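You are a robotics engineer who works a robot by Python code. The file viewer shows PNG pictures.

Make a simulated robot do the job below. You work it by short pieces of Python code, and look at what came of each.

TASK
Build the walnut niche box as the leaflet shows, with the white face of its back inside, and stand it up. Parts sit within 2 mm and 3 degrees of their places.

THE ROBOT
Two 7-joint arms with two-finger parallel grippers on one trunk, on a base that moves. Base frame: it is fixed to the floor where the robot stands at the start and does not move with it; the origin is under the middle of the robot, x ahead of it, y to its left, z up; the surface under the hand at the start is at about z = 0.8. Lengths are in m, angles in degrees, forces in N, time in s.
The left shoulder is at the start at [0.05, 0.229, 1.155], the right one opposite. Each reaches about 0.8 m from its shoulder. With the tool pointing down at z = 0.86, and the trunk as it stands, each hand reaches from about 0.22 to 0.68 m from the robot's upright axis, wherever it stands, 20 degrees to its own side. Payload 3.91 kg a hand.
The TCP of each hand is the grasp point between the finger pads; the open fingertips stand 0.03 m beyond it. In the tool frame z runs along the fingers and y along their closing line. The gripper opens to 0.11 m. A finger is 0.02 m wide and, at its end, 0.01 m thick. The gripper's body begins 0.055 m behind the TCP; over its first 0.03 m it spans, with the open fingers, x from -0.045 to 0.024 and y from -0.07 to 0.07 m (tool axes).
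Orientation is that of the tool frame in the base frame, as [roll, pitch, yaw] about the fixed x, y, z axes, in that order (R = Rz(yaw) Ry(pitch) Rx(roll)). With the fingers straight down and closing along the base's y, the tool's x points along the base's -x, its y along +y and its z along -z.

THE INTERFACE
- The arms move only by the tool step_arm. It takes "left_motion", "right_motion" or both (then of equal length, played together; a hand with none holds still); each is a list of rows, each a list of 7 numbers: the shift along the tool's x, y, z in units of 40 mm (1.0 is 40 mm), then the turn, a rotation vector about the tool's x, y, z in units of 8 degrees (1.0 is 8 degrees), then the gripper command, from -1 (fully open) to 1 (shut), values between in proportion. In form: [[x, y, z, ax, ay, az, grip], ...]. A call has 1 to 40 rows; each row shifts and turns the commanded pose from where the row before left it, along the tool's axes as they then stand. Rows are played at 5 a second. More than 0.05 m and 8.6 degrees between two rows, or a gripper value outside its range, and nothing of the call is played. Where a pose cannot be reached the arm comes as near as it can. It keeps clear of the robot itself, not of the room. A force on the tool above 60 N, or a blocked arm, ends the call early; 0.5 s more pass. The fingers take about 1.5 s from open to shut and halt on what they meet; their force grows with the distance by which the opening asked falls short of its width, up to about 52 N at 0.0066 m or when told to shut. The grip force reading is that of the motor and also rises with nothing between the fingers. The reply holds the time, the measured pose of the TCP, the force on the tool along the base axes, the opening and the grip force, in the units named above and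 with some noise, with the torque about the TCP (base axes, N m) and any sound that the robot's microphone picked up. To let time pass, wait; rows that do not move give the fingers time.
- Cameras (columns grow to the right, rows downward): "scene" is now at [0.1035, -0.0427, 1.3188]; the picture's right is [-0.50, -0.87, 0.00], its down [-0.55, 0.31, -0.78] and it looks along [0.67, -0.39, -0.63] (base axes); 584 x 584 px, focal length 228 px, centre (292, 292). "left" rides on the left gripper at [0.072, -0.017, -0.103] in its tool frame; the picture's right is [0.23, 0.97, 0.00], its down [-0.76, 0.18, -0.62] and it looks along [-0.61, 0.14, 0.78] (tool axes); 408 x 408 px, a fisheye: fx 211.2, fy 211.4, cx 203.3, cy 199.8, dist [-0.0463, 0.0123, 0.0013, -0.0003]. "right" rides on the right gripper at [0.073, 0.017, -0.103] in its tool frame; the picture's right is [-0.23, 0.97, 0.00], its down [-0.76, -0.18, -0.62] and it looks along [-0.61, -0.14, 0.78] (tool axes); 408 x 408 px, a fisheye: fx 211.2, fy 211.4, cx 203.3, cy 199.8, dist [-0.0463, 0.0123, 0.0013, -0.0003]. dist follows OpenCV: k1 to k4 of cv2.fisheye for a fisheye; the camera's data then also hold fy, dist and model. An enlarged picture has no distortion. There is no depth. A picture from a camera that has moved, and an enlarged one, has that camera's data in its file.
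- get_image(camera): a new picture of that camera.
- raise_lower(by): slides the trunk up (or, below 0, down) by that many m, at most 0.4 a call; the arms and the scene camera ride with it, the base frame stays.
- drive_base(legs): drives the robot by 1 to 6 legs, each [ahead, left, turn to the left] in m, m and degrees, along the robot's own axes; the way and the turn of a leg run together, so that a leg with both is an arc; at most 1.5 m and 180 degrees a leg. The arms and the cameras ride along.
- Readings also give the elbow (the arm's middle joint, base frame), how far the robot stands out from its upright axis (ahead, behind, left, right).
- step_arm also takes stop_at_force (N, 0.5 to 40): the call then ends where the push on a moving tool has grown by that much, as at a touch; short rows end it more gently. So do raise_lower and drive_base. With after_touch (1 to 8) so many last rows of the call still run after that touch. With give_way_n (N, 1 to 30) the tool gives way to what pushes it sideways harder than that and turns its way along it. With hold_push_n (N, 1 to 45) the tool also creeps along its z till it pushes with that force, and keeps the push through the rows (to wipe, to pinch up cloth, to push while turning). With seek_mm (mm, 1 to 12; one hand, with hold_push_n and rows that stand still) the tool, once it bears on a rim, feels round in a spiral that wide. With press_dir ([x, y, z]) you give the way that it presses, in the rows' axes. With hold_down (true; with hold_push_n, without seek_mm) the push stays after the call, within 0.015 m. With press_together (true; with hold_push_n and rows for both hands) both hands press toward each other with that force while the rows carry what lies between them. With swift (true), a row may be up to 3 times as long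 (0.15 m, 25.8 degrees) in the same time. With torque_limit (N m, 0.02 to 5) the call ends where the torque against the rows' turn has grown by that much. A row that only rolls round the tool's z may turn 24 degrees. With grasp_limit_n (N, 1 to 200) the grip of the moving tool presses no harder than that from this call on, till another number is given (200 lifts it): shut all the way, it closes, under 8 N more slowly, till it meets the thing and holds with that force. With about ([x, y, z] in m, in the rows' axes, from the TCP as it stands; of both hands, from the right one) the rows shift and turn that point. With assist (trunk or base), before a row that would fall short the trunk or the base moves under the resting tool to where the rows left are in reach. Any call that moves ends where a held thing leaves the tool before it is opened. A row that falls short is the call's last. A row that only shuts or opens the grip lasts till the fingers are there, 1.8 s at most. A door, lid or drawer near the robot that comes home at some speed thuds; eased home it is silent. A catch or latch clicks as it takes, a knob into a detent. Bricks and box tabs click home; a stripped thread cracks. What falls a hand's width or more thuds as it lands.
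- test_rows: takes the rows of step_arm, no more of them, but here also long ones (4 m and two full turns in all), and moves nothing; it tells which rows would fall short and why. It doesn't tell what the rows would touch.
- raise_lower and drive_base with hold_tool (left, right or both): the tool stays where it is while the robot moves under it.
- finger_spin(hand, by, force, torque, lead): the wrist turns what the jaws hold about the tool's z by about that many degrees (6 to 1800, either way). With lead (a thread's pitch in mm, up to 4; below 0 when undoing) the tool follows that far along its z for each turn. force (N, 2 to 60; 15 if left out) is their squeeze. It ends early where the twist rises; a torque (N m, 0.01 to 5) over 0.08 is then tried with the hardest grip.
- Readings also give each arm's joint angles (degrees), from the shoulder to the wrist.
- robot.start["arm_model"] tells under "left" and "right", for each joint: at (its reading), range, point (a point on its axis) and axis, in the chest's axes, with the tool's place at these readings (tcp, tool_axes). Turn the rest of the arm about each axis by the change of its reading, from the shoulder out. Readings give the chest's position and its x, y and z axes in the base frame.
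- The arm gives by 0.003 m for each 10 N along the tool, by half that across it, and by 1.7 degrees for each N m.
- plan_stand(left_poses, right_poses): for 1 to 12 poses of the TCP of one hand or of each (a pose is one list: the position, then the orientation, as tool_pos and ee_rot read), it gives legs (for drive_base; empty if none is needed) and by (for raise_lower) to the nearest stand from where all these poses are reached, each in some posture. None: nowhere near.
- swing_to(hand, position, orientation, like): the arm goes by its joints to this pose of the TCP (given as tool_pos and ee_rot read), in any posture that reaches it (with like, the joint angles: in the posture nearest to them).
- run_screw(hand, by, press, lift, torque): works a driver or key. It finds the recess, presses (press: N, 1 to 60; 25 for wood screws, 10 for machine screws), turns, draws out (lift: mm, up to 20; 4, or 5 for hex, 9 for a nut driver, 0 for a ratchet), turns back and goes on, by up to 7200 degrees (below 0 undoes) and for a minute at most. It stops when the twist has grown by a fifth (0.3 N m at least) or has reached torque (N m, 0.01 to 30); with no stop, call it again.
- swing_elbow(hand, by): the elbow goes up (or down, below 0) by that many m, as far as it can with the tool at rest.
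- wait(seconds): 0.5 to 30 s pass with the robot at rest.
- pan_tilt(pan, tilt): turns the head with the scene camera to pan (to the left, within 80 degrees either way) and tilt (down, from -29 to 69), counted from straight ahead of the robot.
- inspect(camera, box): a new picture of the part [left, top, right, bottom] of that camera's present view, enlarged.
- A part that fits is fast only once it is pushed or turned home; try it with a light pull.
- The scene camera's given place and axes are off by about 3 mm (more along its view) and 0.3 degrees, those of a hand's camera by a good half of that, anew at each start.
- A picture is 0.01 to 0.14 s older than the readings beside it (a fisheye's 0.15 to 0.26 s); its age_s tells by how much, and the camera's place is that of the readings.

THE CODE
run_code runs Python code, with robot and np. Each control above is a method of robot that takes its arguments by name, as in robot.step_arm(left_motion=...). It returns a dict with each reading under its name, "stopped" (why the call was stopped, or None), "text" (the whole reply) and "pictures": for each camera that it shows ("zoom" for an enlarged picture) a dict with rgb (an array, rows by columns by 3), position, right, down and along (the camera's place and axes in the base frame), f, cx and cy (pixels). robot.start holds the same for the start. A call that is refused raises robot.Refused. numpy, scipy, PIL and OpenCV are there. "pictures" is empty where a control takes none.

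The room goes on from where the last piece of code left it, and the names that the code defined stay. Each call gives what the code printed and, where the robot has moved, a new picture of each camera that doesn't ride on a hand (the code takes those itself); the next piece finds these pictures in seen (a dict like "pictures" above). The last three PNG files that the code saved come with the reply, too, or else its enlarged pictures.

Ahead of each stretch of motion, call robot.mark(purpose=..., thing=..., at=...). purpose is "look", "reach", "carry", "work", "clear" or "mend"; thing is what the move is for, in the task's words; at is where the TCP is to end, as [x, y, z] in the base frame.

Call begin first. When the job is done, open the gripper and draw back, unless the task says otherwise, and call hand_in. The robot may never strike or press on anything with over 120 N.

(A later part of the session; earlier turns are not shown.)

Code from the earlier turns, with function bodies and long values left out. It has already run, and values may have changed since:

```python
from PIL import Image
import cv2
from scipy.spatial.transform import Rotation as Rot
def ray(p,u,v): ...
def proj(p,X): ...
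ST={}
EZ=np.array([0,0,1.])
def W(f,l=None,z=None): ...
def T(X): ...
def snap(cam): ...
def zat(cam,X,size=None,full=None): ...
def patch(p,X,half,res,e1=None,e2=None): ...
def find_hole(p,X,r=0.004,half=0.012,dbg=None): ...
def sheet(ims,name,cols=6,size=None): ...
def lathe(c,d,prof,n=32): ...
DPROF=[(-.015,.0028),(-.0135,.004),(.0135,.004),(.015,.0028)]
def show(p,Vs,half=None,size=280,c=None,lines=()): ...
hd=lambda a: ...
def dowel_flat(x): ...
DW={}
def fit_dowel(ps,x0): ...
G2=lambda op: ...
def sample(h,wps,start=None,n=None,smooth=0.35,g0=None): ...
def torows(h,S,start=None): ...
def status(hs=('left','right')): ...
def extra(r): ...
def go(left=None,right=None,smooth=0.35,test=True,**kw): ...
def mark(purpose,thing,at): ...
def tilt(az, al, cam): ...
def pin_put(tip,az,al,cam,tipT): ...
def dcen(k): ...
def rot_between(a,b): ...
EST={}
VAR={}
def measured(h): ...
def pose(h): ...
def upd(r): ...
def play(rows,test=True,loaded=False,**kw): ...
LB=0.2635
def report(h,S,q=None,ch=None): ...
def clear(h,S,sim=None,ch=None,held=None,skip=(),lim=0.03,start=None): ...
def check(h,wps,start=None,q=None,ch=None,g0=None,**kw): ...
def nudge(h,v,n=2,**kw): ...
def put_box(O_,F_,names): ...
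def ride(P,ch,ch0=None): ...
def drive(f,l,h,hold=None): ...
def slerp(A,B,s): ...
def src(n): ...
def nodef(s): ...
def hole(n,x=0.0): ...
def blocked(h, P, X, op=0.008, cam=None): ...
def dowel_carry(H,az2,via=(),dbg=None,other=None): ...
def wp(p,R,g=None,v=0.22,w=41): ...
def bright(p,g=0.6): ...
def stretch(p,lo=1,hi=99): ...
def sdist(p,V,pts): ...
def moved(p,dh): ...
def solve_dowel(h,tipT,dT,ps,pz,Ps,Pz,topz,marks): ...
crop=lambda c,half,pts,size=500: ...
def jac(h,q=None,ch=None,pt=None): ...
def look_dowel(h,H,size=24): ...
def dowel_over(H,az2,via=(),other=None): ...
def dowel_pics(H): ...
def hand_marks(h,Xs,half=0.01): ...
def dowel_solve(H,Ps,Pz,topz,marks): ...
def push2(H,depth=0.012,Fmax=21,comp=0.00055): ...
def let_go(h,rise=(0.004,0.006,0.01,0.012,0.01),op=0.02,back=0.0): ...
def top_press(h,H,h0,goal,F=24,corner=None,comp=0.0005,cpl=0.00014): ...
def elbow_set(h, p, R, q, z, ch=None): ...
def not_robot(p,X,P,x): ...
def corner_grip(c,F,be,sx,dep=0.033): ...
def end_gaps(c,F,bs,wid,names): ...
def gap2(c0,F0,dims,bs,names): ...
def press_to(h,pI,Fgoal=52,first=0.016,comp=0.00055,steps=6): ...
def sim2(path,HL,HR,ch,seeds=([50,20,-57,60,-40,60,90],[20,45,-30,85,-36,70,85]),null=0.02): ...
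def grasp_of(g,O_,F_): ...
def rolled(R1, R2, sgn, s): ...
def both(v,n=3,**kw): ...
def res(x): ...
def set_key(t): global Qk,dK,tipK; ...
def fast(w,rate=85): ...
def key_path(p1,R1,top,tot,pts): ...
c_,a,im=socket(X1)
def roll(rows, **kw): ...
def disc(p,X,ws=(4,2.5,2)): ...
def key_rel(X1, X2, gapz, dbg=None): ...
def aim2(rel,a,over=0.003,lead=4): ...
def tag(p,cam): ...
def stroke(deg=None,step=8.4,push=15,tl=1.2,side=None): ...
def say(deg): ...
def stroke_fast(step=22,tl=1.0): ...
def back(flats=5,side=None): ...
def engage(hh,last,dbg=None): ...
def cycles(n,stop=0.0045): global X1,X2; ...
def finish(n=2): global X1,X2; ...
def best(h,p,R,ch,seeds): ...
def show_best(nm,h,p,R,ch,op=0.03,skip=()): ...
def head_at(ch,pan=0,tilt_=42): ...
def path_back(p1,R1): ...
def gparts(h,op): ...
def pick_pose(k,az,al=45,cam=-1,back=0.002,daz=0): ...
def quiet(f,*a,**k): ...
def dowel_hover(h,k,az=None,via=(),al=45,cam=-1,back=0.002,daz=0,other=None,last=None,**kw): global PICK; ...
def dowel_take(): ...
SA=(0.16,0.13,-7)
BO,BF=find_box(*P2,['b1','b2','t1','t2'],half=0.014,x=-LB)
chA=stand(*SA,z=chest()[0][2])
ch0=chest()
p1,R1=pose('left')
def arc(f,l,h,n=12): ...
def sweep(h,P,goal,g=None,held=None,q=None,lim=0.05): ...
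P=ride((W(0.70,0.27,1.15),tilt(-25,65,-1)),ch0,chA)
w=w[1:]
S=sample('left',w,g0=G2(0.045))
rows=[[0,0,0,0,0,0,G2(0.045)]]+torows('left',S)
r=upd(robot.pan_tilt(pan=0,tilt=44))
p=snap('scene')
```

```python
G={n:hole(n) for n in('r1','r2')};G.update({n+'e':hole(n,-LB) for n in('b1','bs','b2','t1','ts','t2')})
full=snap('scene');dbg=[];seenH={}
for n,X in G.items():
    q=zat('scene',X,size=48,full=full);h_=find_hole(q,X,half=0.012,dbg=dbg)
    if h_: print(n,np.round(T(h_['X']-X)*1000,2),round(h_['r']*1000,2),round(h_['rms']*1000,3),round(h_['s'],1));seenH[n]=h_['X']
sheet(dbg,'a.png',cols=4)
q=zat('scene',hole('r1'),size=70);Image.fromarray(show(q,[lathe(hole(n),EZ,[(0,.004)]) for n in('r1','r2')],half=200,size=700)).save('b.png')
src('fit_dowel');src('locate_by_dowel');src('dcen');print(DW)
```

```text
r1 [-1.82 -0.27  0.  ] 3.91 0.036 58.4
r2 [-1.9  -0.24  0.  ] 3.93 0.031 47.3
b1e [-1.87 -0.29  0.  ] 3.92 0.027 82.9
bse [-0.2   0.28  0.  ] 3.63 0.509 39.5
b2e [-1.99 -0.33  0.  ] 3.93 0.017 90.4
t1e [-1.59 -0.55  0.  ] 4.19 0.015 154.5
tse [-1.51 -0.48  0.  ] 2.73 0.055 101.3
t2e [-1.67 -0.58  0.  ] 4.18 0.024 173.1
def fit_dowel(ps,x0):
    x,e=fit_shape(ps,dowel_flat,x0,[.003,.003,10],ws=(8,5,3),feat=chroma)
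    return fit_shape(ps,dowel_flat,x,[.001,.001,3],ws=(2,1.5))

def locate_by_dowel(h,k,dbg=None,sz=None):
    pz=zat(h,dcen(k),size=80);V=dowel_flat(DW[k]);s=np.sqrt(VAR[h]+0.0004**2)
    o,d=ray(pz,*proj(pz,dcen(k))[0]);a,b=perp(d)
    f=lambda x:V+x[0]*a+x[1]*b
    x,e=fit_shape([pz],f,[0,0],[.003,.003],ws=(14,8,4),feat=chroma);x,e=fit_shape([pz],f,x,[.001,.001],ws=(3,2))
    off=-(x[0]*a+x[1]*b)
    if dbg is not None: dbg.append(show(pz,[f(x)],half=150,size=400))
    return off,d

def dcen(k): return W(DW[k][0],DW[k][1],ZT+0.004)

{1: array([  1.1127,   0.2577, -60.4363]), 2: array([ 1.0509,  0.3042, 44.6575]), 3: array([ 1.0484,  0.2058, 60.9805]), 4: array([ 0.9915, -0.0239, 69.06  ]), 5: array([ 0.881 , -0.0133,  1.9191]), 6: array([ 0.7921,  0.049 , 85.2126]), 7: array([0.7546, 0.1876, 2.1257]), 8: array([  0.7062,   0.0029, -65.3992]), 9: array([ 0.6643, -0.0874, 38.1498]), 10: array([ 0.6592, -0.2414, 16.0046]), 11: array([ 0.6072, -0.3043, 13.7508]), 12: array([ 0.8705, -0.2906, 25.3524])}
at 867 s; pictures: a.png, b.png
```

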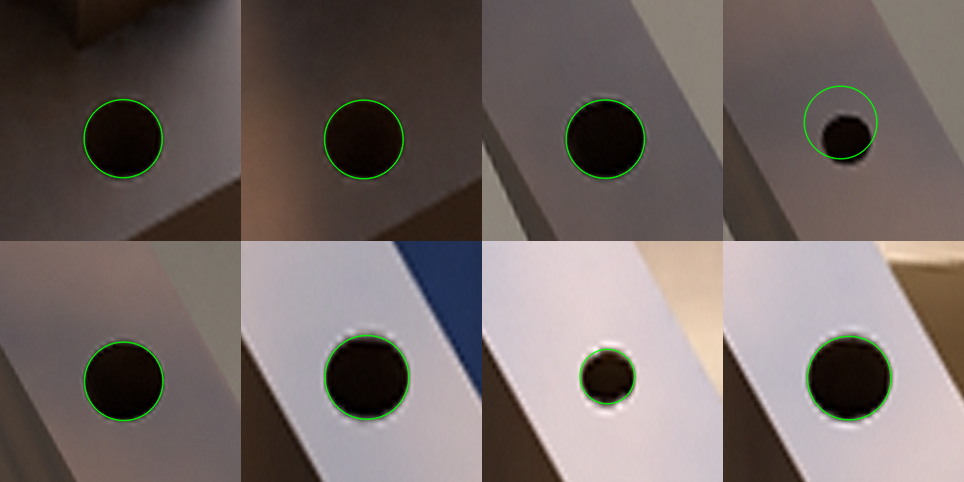

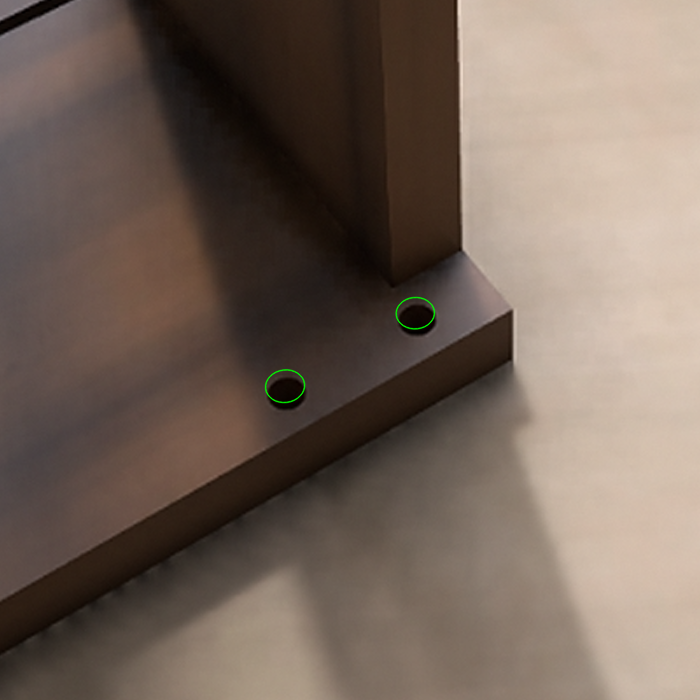

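```python
BO=BO+W(np.array([-0.00185,-0.0003,0]));put_box(BO,BF,['A','bot','top'])
dbg=[]
for k in (9,8,5,12):
    q=zat('scene',dcen(k),size=48,full=full);x,e=fit_dowel([q],DW[k]);print(k,np.round((x-DW[k])*[1000,1000,1],2));DW[k]=x;dbg.append(show(q,[dowel_flat(x)]))
sheet(dbg,'a.png',cols=4)
H=seenH['r1'];h='right';p1,R1=pose(h)
for az in (30,25,20):
    p2,R2=pin_put(H+0.009*EZ,az,40,-1,PICK['tipT'])
    fr=-hd(az)
    w=[wp(p1*0.5+0.5*(p2+0.07*fr)+0.05*EZ,rolled(R1,R2,-1,0.35)),wp(p1*0.2+0.8*(p2+0.07*fr)+0.05*EZ,rolled(R1,R2,-1,0.7)),wp(p2+0.05*fr+0.02*EZ,R2)]
    w=fast(w,80)+[wp(p2,R2,v=0.07)]
    V=lathe(PICK['tipT']-0.015*PICK['dT'],PICK['dT'],DPROF)
    s=check(h,w,held=[V]);print(np.round(s['q'][::2]).astype(int))
```

```text
9 [-0.6  -0.07 -0.1 ]
8 [-0.89  0.02  0.37]
5 [-0.95 -0.03  0.12]
12 [-0.51 -0.07  0.11]
right n 17 err 0.0 margin 22 elbow z min 1.09 q end [61, 27, -98, 95, 12, -41, -111]
right clear: held-xtop 6@16, finger-xtop 6@16, held-xA 9@16, finger-xA 22@16, held-table 27@16
[[  40   81  -70  102   60  -22  -26]
 [  40   77  -69  112   42  -30  -27]
 [  43   70  -71  119   33  -40  -38]
 [  48   61  -77  122   24  -46  -57]
 [  53   51  -85  120   18  -49  -79]
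 [  58   41  -94  113   11  -48  -99]
 [  61   33  -99  105   10  -45 -110]
 [  61   29  -99   99   11  -42 -111]
 [  61   27  -98   95   12  -41 -111]]
right n 17 err 0.0 margin 21 elbow z min 1.08 q end [60, 25, -98, 96, 9, -47, -106]
right clear: held-xtop 6@16, finger-xtop 6@16, held-xA 9@16, finger-xA 22@16, held-table 27@16
[[  40   81  -69  102   60  -23  -25]
 [  40   77  -69  112   41  -30  -24]
 [  43   70  -71  120   30  -42  -34]
 [  47   60  -76  123   22  -50  -52]
 [  52   50  -85  121   15  -54  -74]
 [  57   38  -94  114    9  -54  -94]
 [  60   31  -99  106    7  -51 -104]
 [  60   27  -98   99    9  -48 -106]
 [  60   25  -98   96    9  -47 -106]]
right n 17 err 0.0 margin 20 elbow z min 1.08 q end [59, 23, -98, 96, 7, -52, -102]
right clear: held-xtop 6@16, finger-xtop 6@16, held-xA 9@16, finger-xA 22@16, held-table 27@16
[[  40   81  -69  102   59  -23  -25]
 [  39   77  -69  112   39  -31  -22]
 [  42   70  -70  121   28  -43  -31]
 [  46   59  -76  124   19  -53  -48]
 [  51   48  -85  122   12  -59  -69]
 [  57   36  -95  114    7  -60  -89]
 [  59   28  -99  106    6  -57 -100]
 [  59   25  -98   99    7  -54 -101]
 [  59   23  -98   96    7  -52 -102]]
at 867 s; pictures: a.png
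```

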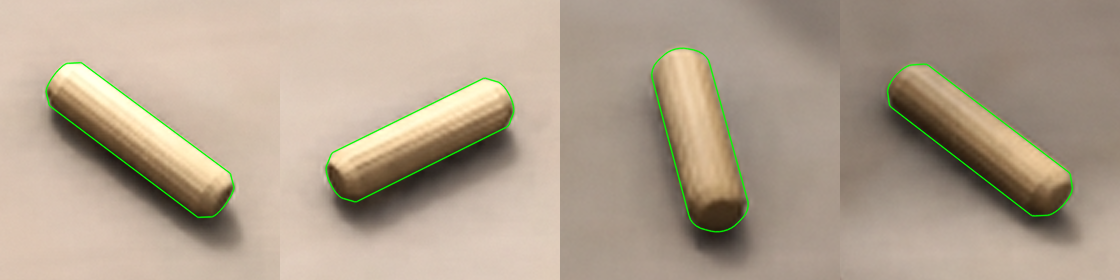

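```python
for az in (30,35,40,45):
    P=pin_put(H+0.009*EZ,az,40,-1,PICK['tipT']);print(az,[round(blocked('right',P,H+z*EZ)*1000) for z in(0,0.009,0.02)]);clear('right',[(*P,1.0)],lim=0.012);clear('right',[(P[0]-0.021*EZ,P[1],G2(0.018))],lim=0.012)
ims=dowel_pics(H);sheet(ims,'a.png',cols=2)
```

```text
30 [0, 0, 0]
right clear: finger-xtop 6@0
right clear: finger-xA 1@0, finger-xtop 6@0
35 [0, 0, 2]
right clear: finger-xtop 5@0
right clear: finger-xA 1@0, finger-xtop 4@0
40 [0, 1, 5]
right clear: finger-xtop 4@0
right clear: finger-xA 1@0, finger-xtop 2@0
45 [2, 5, 9]
right clear: finger-xtop 3@0
right clear: finger-xA 1@0, finger-xtop 1@0
at 867 s; pictures: a.png
```

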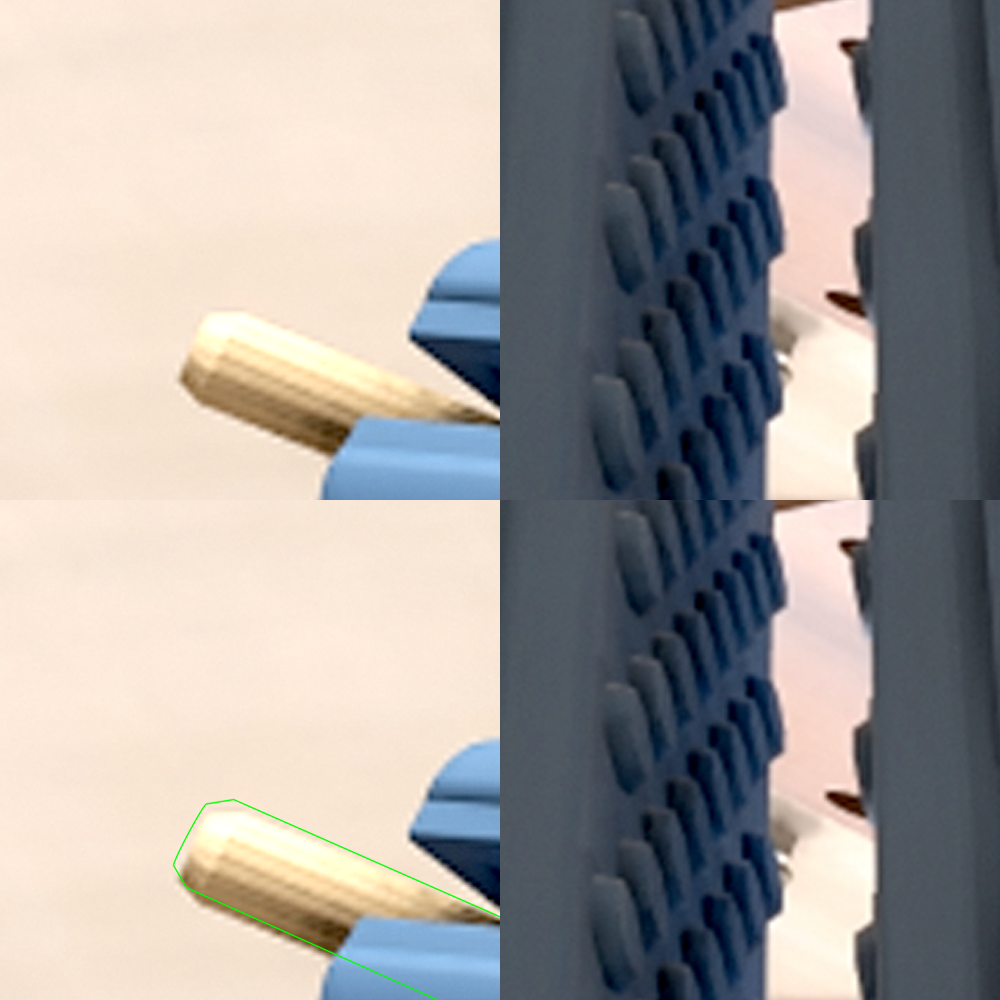

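```python
def dowel_pics(H):
    h=PICK['h'];p1,R1=pose(h);tip=p1+R1@PICK['tipT'];d=R1@PICK['dT'];V=lathe(tip-0.015*d,d,DPROF)
    ps=zat('scene',tip-0.012*d,size=32);pz=zat(h,tip-0.015*d,size=60);cs=proj(ps,tip-0.011*d)[0];cz=proj(pz,tip-0.017*d)[0]
    PICK.update(ps=ps,pz=pz,cs=cs,cz=cz,hs=0.024*ps['f']/np.linalg.norm(tip-ps['position']),hz=80)
    return [show(stretch(q),Vs,half=hf,size=500,c=c) for Vs in([],[V,lathe(H,EZ,[(0,.004)])]) for q,hf,c in((ps,PICK['hs'],cs),(pz,80,cz))]
ims=dowel_pics(H);sheet(ims,'a.png',cols=2)
```

```text
at 867 s; pictures: a.png
```

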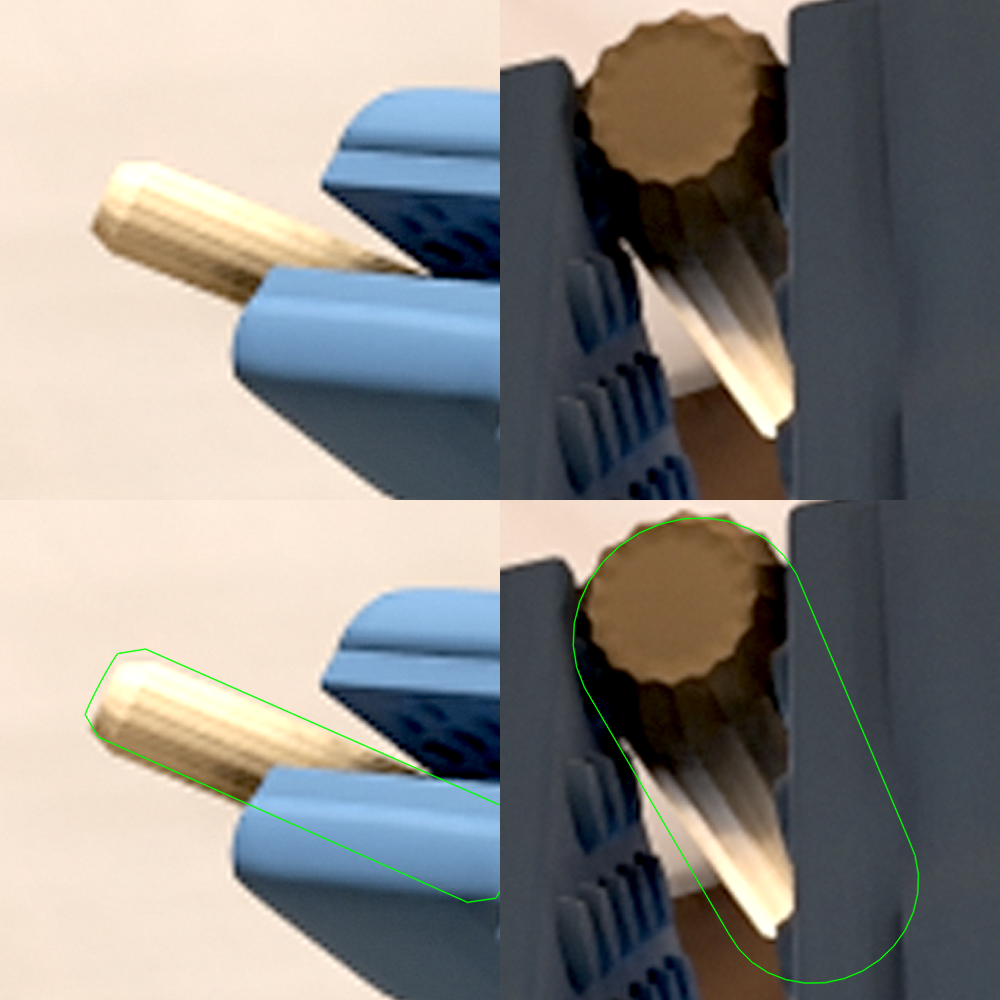

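```python
ims=dowel_solve(H,[(91,228),(100,198),(140,160),(200,183),(280,215),(340,240),(110,250),(180,278),(240,302)],[(135,256),(200,345),(255,424),(185,11),(238,17),(275,57)],(172,103),[])
sheet(ims,'a.png',cols=2)
dh,tT,dd=PICK['sol'];print(np.round(tT*1000,1),np.round(dd,3))
```

```text
hand [-0.08 -0.38  0.1 ] top in hand [ 0.32 -0.26  0.18] axis [ 0.741  0.653 -0.155] rms 0.67
tip-H [ -58.18 -422.27   53.77]
[-12.9   0.5  46. ] [-0.746  0.026  0.666]
at 867 s; pictures: a.png
```

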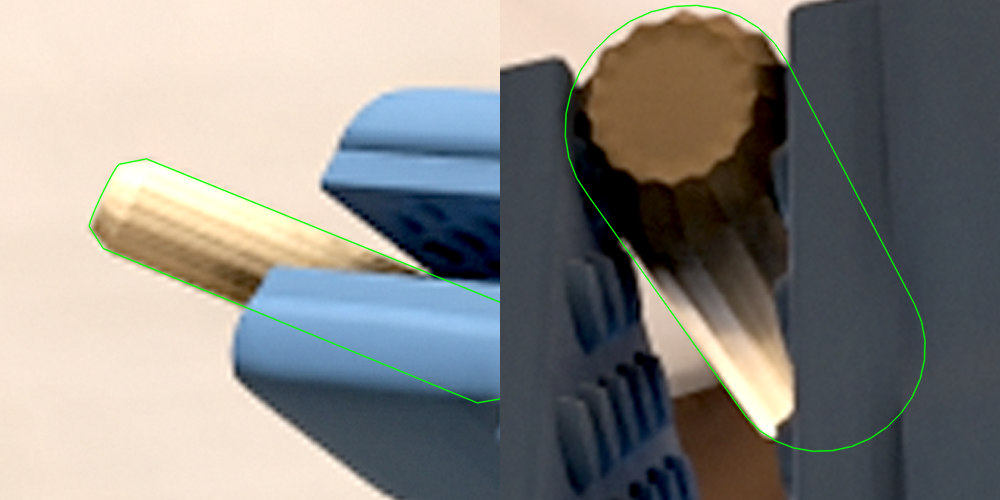

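```python
PICK['tipT'],PICK['dT']=tT,dd
def put_pose(H,az,up=0.009):
    R=pin_put(H,az,PICK['al'],PICK['cam'],PICK['tipT'])[1];R=rot_between(R@PICK['dT'],-EZ)@R;return H+up*EZ-R@PICK['tipT'],R
az=32;p2,R2=put_pose(H,az);fr=-hd(az);p1,R1=pose(h)
w=[wp(p1*0.5+0.5*(p2+0.07*fr)+0.04*EZ,rolled(R1,R2,-1,0.35)),wp(p1*0.2+0.8*(p2+0.07*fr)+0.04*EZ,rolled(R1,R2,-1,0.7)),wp(p2+0.05*fr+0.015*EZ,R2)]
w=fast(w,80)+[wp(p2+0.012*fr+0.002*EZ,R2,v=0.1),wp(p2,R2,v=0.04)]
V=lathe(PICK['tipT']-0.015*PICK['dT'],PICK['dT'],DPROF);s=check(h,w,held=[V])
mark('carry','dowel',p2-0.021*EZ);r=go(right=w,swift=True);print(r['stopped']);upd(robot.wait(seconds=0.7));status([h])
ims=dowel_pics(H);sheet(ims,'a.png',cols=2)
marks=hand_marks(h,[seenH['r2'],seenH['r1']])
q=snap('right');Image.fromarray(cv2.resize(q['rgb'],(816,816),interpolation=cv2.INTER_CUBIC)).save('b.png')
```

```text
right n 16 err 0.0 margin 24 elbow z min 1.1 q end [63, 27, -100, 95, 18, -38, -115]
right clear: held-xtop 6@15, finger-xtop 6@15, held-xA 9@15, finger-xA 22@15, held-table 27@15
None
right T [662.6  77.3 866.9] z [ 0.626  0.408 -0.665] x [0.574 0.336 0.747] F [-0.9 -0.5  0.4] M [ 0.03 -0.03  0.01] w 0.006 gf 52.1 q [64, 26, -101, 94, 18, -37, -113] el [ 0.43 -0.25  1.11]
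at 871 s; pictures: scene, a.png, b.png
```

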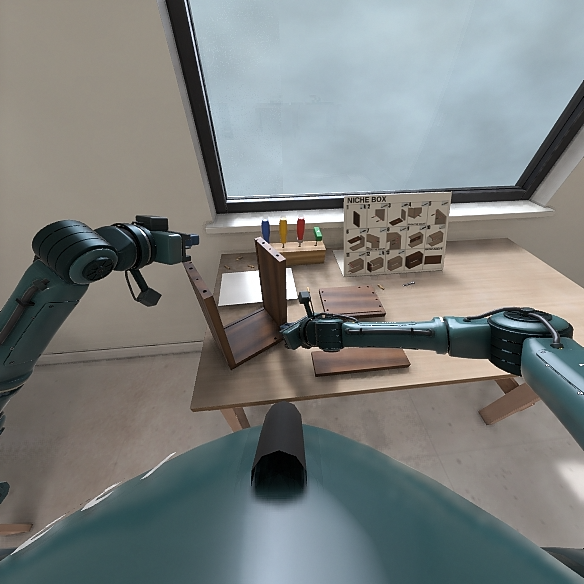

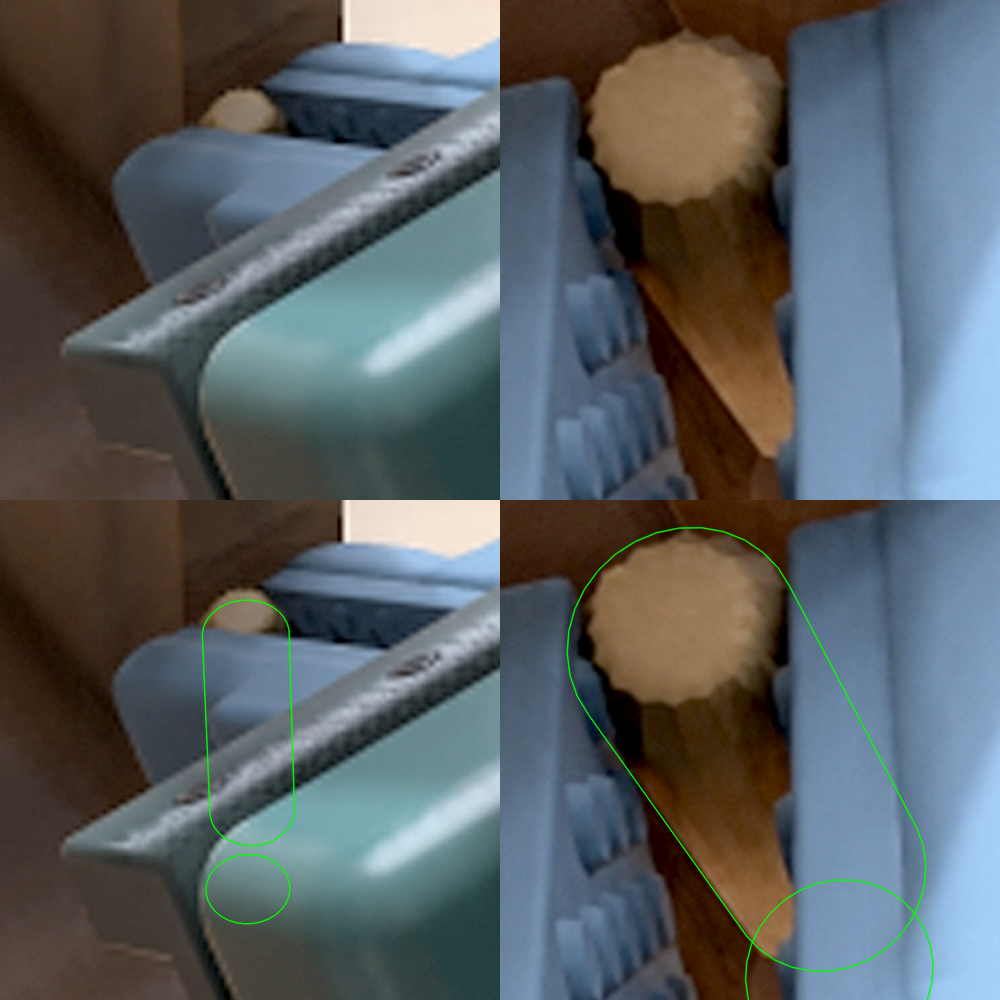

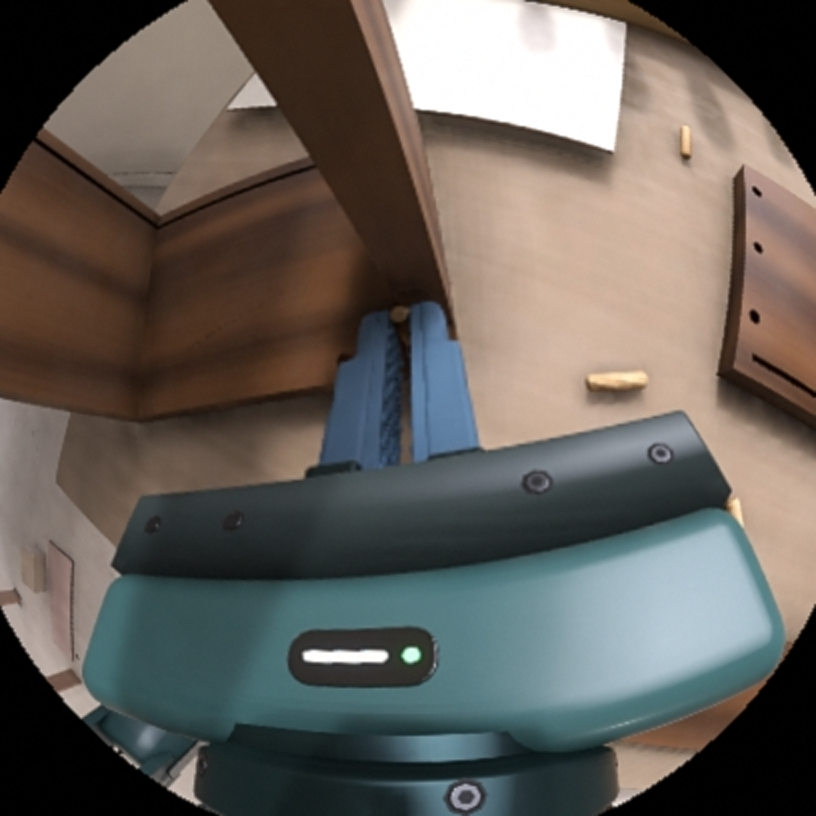

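```python
def bx(x,y,z): return BO+BF@np.array([x,y,z])
def seg(a,b,n=20): return a+(b-a)*np.linspace(0,1,n)[:,None]
Ls=[seg(bx(0,-.1213,.182),bx(-.1,-.1213,.182)),seg(bx(0,-.1213,.2),bx(-.1,-.1213,.2)),seg(bx(0,-.14,0),bx(0,-.14,.2)),seg(bx(0,-.14,.2),bx(0,0,.2)),seg(bx(0,-.1213,.182),bx(0,0,.182))]
fz=snap('right');ims=[]
for X in (seenH['r2'],bx(0,-.1213,.182),bx(0,-.135,.2)):
    q=zat('right',X,size=68,full=fz);ims.append(show(stretch(q),[lathe(seenH[n],EZ,[(0,.004)]) for n in('r1','r2')],half=200,size=600,c=proj(q,X)[0],lines=Ls))
sheet(ims,'a.png',cols=3)
```

```text
at 871 s; pictures: a.png
```

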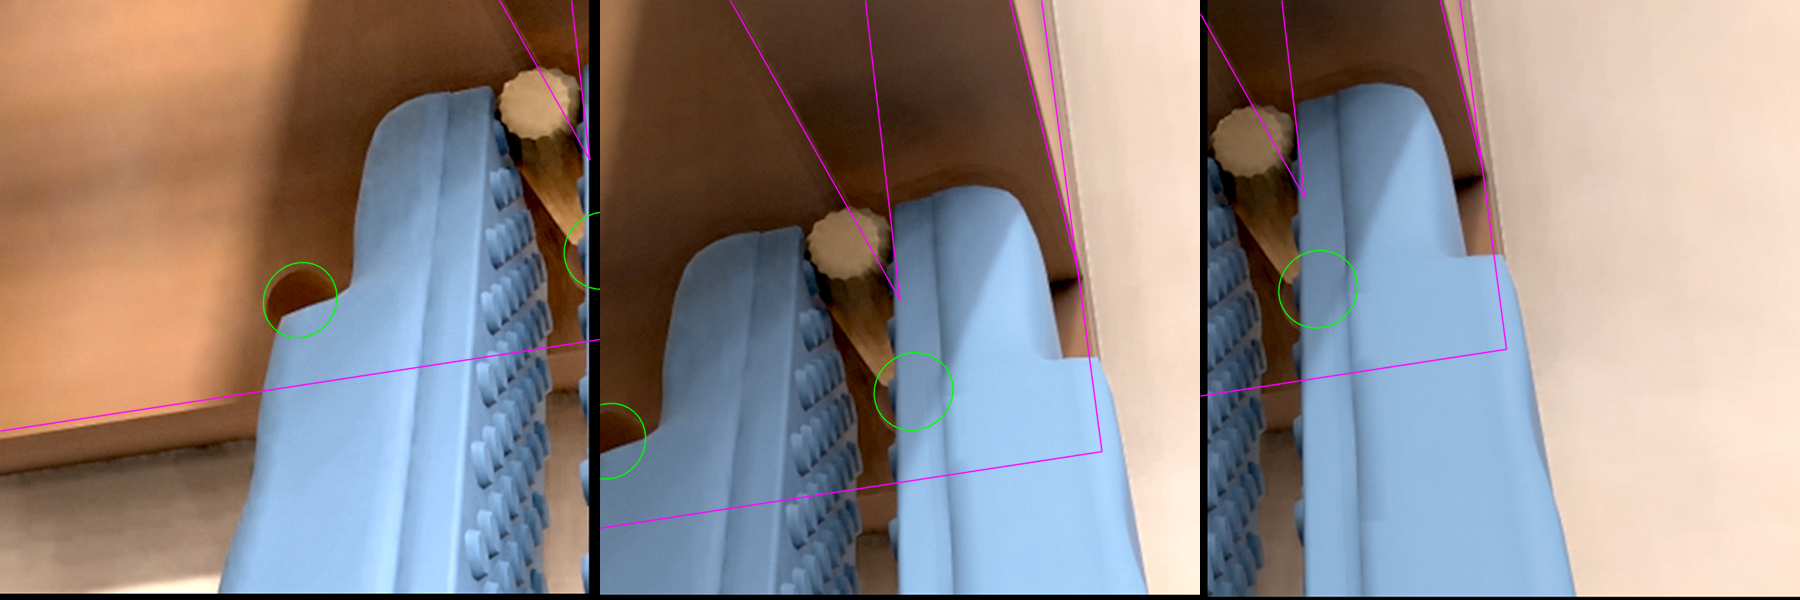

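```python
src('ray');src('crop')
X=seenH['r2'];q=zat('right',X,size=68,full=fz);c=proj(q,X)[0]
def at_z(q,uv,z):
    o,d=ray(q,*uv);return o+d*(z-o[2])/d[2]
Xs=at_z(q,c+np.array([1.0,6.0])*400/600,X[2]);print(np.round(T(Xs-X)*1000,2))
im0=show(stretch(q),[lathe(Xs,EZ,[(0,.00395)])],half=50,size=500,c=c)
ims=dowel_solve(H,[(203,122),(215,98),(243,89),(270,98),(286,125)],[(150,292),(200,368),(250,440),(185,32),(238,40),(277,75)],(172,122),[(X,Xs)])
sheet([im0]+ims,'a.png',cols=3)
```

```text
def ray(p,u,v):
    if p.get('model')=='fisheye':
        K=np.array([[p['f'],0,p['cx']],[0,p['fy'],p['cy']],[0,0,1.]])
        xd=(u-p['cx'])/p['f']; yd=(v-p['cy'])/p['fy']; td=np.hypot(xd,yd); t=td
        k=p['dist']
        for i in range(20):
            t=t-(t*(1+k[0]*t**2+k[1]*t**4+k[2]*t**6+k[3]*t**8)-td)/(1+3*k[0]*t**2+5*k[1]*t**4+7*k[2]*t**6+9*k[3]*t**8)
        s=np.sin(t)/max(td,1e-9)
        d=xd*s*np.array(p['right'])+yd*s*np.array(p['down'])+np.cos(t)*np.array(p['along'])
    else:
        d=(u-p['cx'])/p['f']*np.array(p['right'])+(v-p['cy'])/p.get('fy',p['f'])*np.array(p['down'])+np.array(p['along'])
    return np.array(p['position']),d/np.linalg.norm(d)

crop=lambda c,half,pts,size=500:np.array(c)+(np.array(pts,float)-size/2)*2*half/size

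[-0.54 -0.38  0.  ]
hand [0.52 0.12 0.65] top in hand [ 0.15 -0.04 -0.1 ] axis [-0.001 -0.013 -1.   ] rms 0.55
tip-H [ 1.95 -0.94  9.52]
at 871 s; pictures: a.png
```

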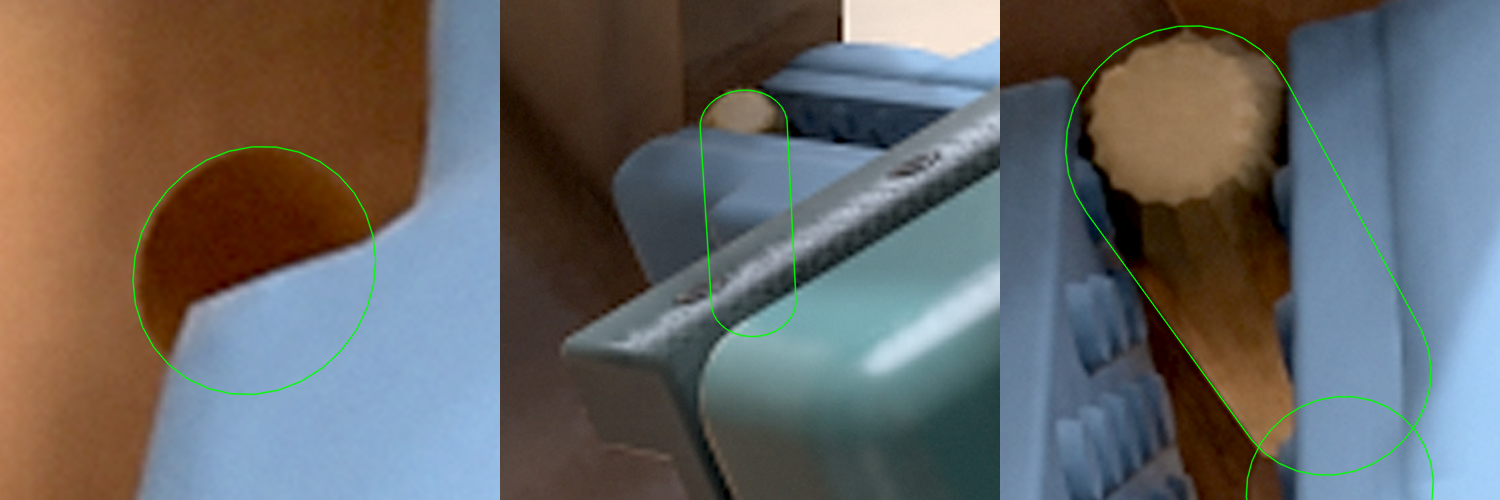

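```python
ok=push2(H);print(ok);status([h])
ims=dowel_pics(H);sheet(ims[2:],'a.png',cols=2)
```

```text
F [-0.2 -1.6 10.3] at [-1.7 -0.5 -0.9] cmd [ 0.  0. -6.]
not entering
False
right T [661.1  77.8 851.8] z [ 0.627  0.417 -0.658] x [0.573 0.326 0.752] F [-0.6 -1.8 10.5] M [ 0.07 -0.15 -0.02] w 0.006 gf 52.3 q [61, 27, -100, 93, 14, -36, -112] el [ 0.42 -0.25  1.09]
at 873 s; pictures: scene, a.png
```

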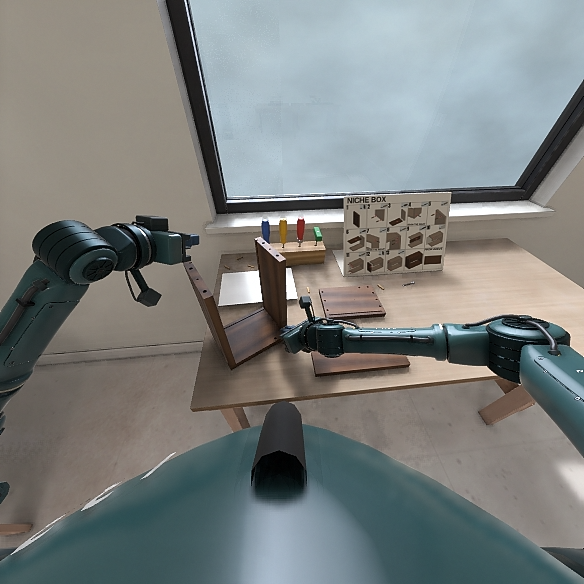

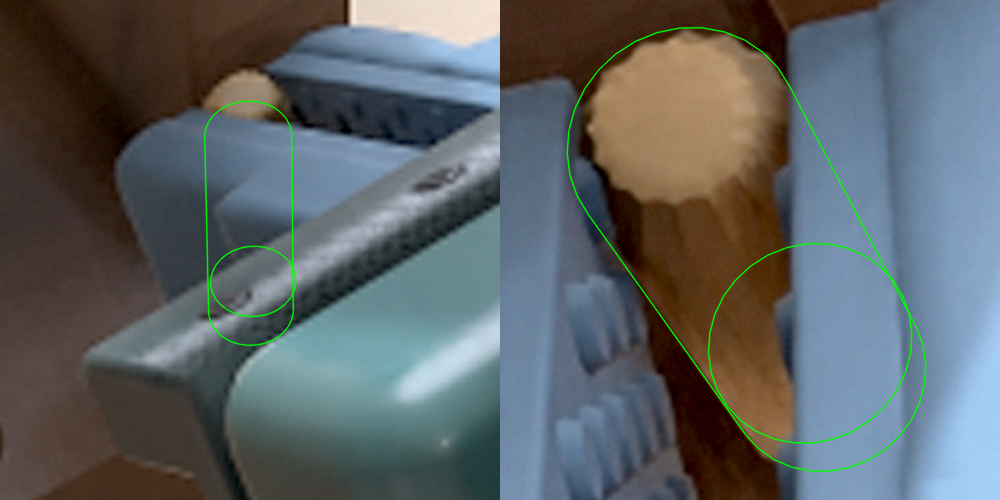

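```python
cmdP=pose(h);upd(robot.wait(seconds=0.6));m=measured(h);print(np.round(T(m[0]-cmdP[0])*1000,2),np.round(T(ST[h+'_force']),1));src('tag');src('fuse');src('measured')
fz=snap('right');X=seenH['r2'];q=zat('right',X,size=68,full=fz);c=proj(q,X)[0]
print(np.round(T(q['position']),4))
sheet([show(stretch(q),[lathe(X,EZ,[(0,.00395)])],half=60,size=600,c=c,lines=Ls),show(stretch(zat('right',bx(0,-.1213,.182),size=68,full=fz)),[lathe(seenH[n],EZ,[(0,.004)]) for n in('r1','r2')],half=200,size=600,c=(204,204),lines=Ls)],'a.png',cols=2)
```

```text
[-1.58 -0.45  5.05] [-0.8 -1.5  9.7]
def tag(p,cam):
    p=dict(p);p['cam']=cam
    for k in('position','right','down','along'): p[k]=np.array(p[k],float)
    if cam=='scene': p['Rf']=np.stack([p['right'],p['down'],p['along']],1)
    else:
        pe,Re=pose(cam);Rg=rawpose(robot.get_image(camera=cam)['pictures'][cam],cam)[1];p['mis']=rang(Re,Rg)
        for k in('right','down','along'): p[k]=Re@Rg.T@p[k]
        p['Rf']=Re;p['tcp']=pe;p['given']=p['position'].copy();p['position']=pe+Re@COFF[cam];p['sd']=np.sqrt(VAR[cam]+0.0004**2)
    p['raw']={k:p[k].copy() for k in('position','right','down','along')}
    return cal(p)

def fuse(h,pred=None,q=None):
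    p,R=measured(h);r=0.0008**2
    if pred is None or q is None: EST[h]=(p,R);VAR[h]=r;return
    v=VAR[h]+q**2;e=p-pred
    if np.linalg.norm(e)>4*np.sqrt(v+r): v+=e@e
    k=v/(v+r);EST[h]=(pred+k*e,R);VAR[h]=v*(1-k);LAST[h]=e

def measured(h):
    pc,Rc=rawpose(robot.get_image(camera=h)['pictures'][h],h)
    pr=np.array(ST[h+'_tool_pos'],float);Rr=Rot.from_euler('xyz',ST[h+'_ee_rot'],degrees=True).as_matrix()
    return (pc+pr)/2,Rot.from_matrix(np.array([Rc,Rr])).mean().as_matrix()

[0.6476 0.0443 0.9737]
at 873 s; pictures: scene, a.png
```

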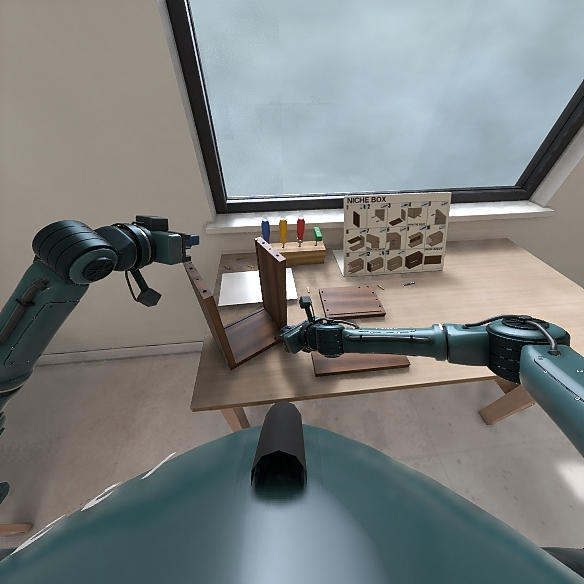

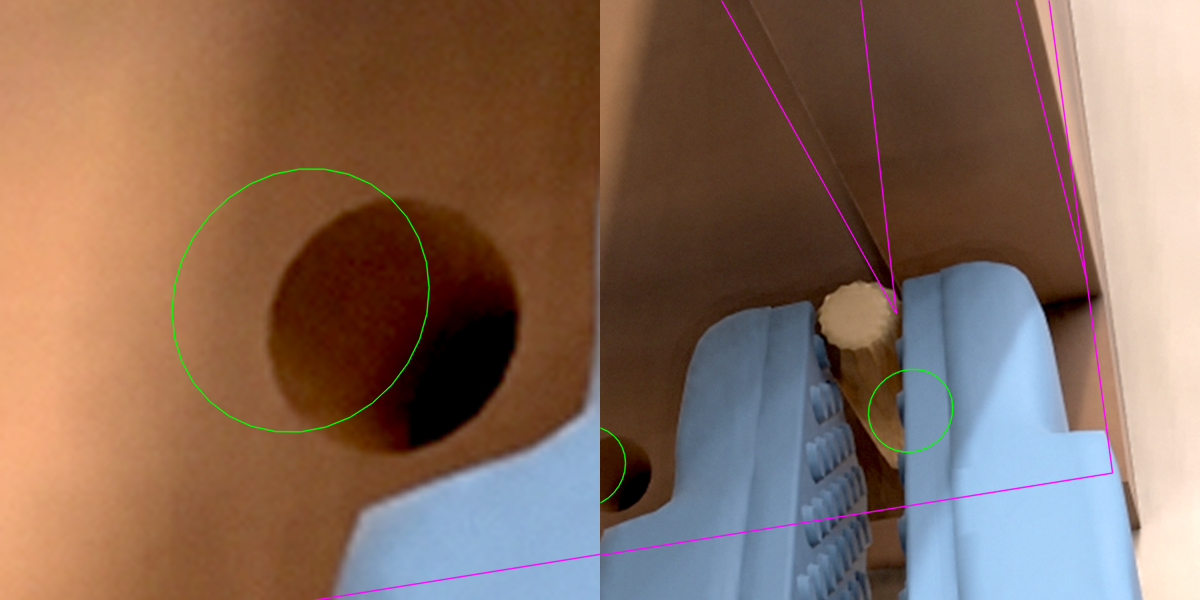

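```python
ms=[measured(h) for i in range(4)];mP=(np.mean([m[0] for m in ms],0),Rot.from_matrix(np.array([m[1] for m in ms])).mean().as_matrix())
EST[h]=mP
ims=dowel_pics(H);marks=hand_marks(h,[seenH['r2']])
fz=snap('right');Xc=bx(0,-.14,.2);q=zat('right',Xc,size=68,full=fz)
sheet(ims+[show(stretch(q),[],half=100,size=500,c=proj(q,Xc)[0]+[0,-40],lines=Ls)],'a.png',cols=5)
EST[h]=cmdP
```

```text
at 873 s; pictures: none, as the robot has not moved
```

View a.png

```text
The path a.png is not an absolute path, it should start with `/`. Maybe you meant /a.png?
```

```python
import os;print(os.getcwd(),marks)
EST[h]=mP
X=seenH['r2'];q2=zat('right',X,size=68,full=fz);dbg=[];h_=find_hole(q2,X,half=0.01,dbg=dbg);print(h_,np.round(T(h_['X']-X)*1000,2))
sheet(ims+[show(stretch(q),[],half=100,size=500,c=proj(q,Xc)[0]+[0,-40],lines=Ls),cv2.resize(dbg[0],(500,500))],'b.png',cols=3)
EST[h]=cmdP
```

```text
/workdir/runs/start0 []
{'X': array([ 0.654 , -0.1754,  0.818 ]), 'uv': array([235.4828, 222.0338]), 'r': np.float64(0.0035551812129126724), 'rms': 0.0004054105435376798, 's': 29.260799407958984} [-0.08 -3.73  0.  ]
at 873 s; pictures: b.png
```

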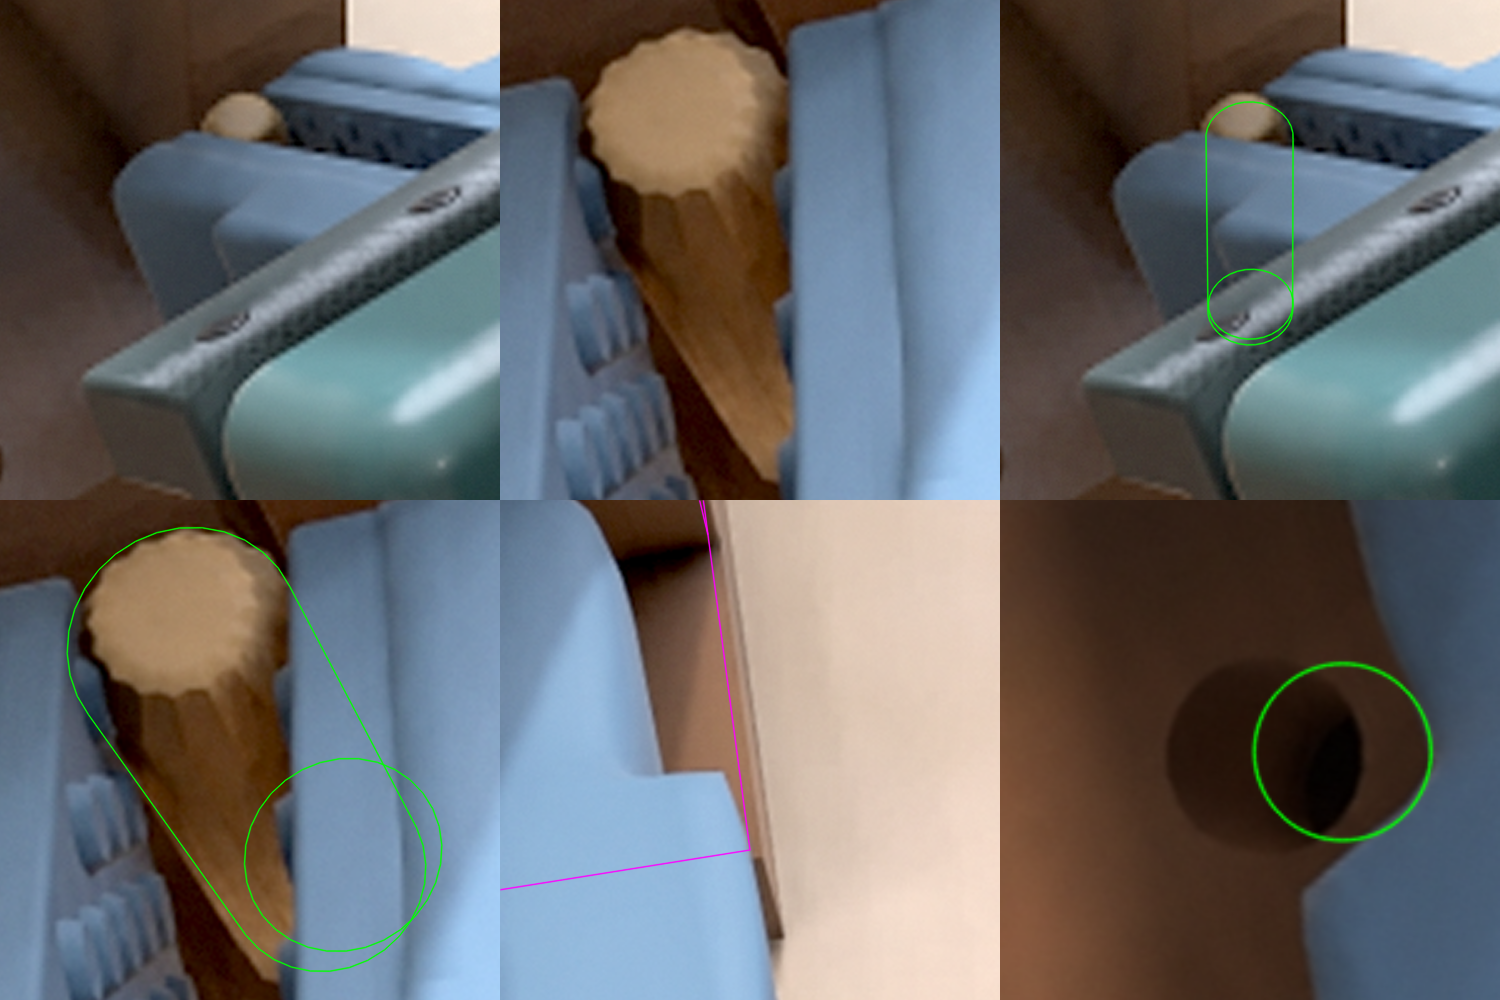

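```python
EST[h]=mP
ims=dowel_solve(H,[(200,130),(215,103),(245,92),(272,102),(288,130)],[(140,275),(200,378),(258,465),(185,29),(240,36),(277,66)],(172,117),[(X,X+W(np.array([-0.0002,-0.00056,0])))])
EST[h]=cmdP
sheet(ims,'c.png',cols=2)
```

```text
hand [0.27 0.37 0.66] top in hand [0.29 0.01 0.03] axis [-0.015 -0.    -1.   ] rms 0.53
tip-H [-1.49  0.06  0.04]
at 873 s; pictures: c.png
```

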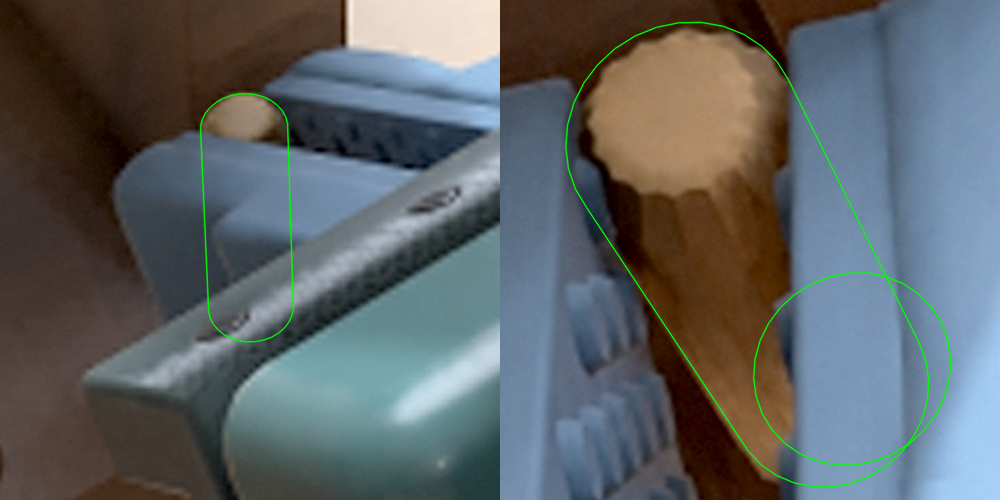

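```python
dh,tT,dd=PICK['sol'];PICK['tipT'],PICK['dT']=tT,dd
mark('mend','dowel',mP[0]+0.002*EZ)
nudge(h,0.005*EZ,n=2);nudge(h,W(np.array([0.0010,0,0.002])),n=1);upd(robot.wait(seconds=0.7))
ms=[measured(h) for i in range(3)];mP=(np.mean([m[0] for m in ms],0),Rot.from_matrix(np.array([m[1] for m in ms])).mean().as_matrix());print(np.round(T(mP[0]-pose(h)[0])*1000,2),np.round(T(ST[h+'_force']),1))
EST[h]=mP;VAR[h]=0.0005**2
ims=dowel_pics(H)
def top_patch(h,X,half=0.01,size=500):
    q=zat(h,X,size=68);im,P=patch(stretch(q),X,half,2*half/size);im=im.copy();cv2.circle(im,(size//2,size//2),int(0.00393/(2*half)*size),(0,255,0),1,cv2.LINE_AA);return im,P
im,Pp=top_patch(h,seenH['r2']);sheet(ims[2:]+[im],'c.png',cols=3)
```

```text
[-1.68 -1.1  -1.06] [-0.7  0.8 -0.3]
Traceback (most recent call last):
  File "code248", line 9, in <module>
    im,Pp=top_patch(h,seenH['r2']);sheet(ims[2:]+[im],'c.png',cols=3)
                                   ~~~~~^^^^^^^^^^^^^^^^^^^^^^^^^^^^^
  File "code12", line 65, in sheet
    Image.fromarray(np.vstack([np.hstack(ims[i:i+cols]) for i in range(0,len(ims),cols)])).save(name)
                               ~~~~~~~~~^^^^^^^^^^^^^^^
ValueError: all the input array dimensions except for the concatenation axis must match exactly, but along dimension 0, the array at index 0 has size 500 and the array at index 2 has size 501
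at 875 s; pictures: scene, 2191_zoom.png, 2194_zoom.png, 2198_zoom.png
```

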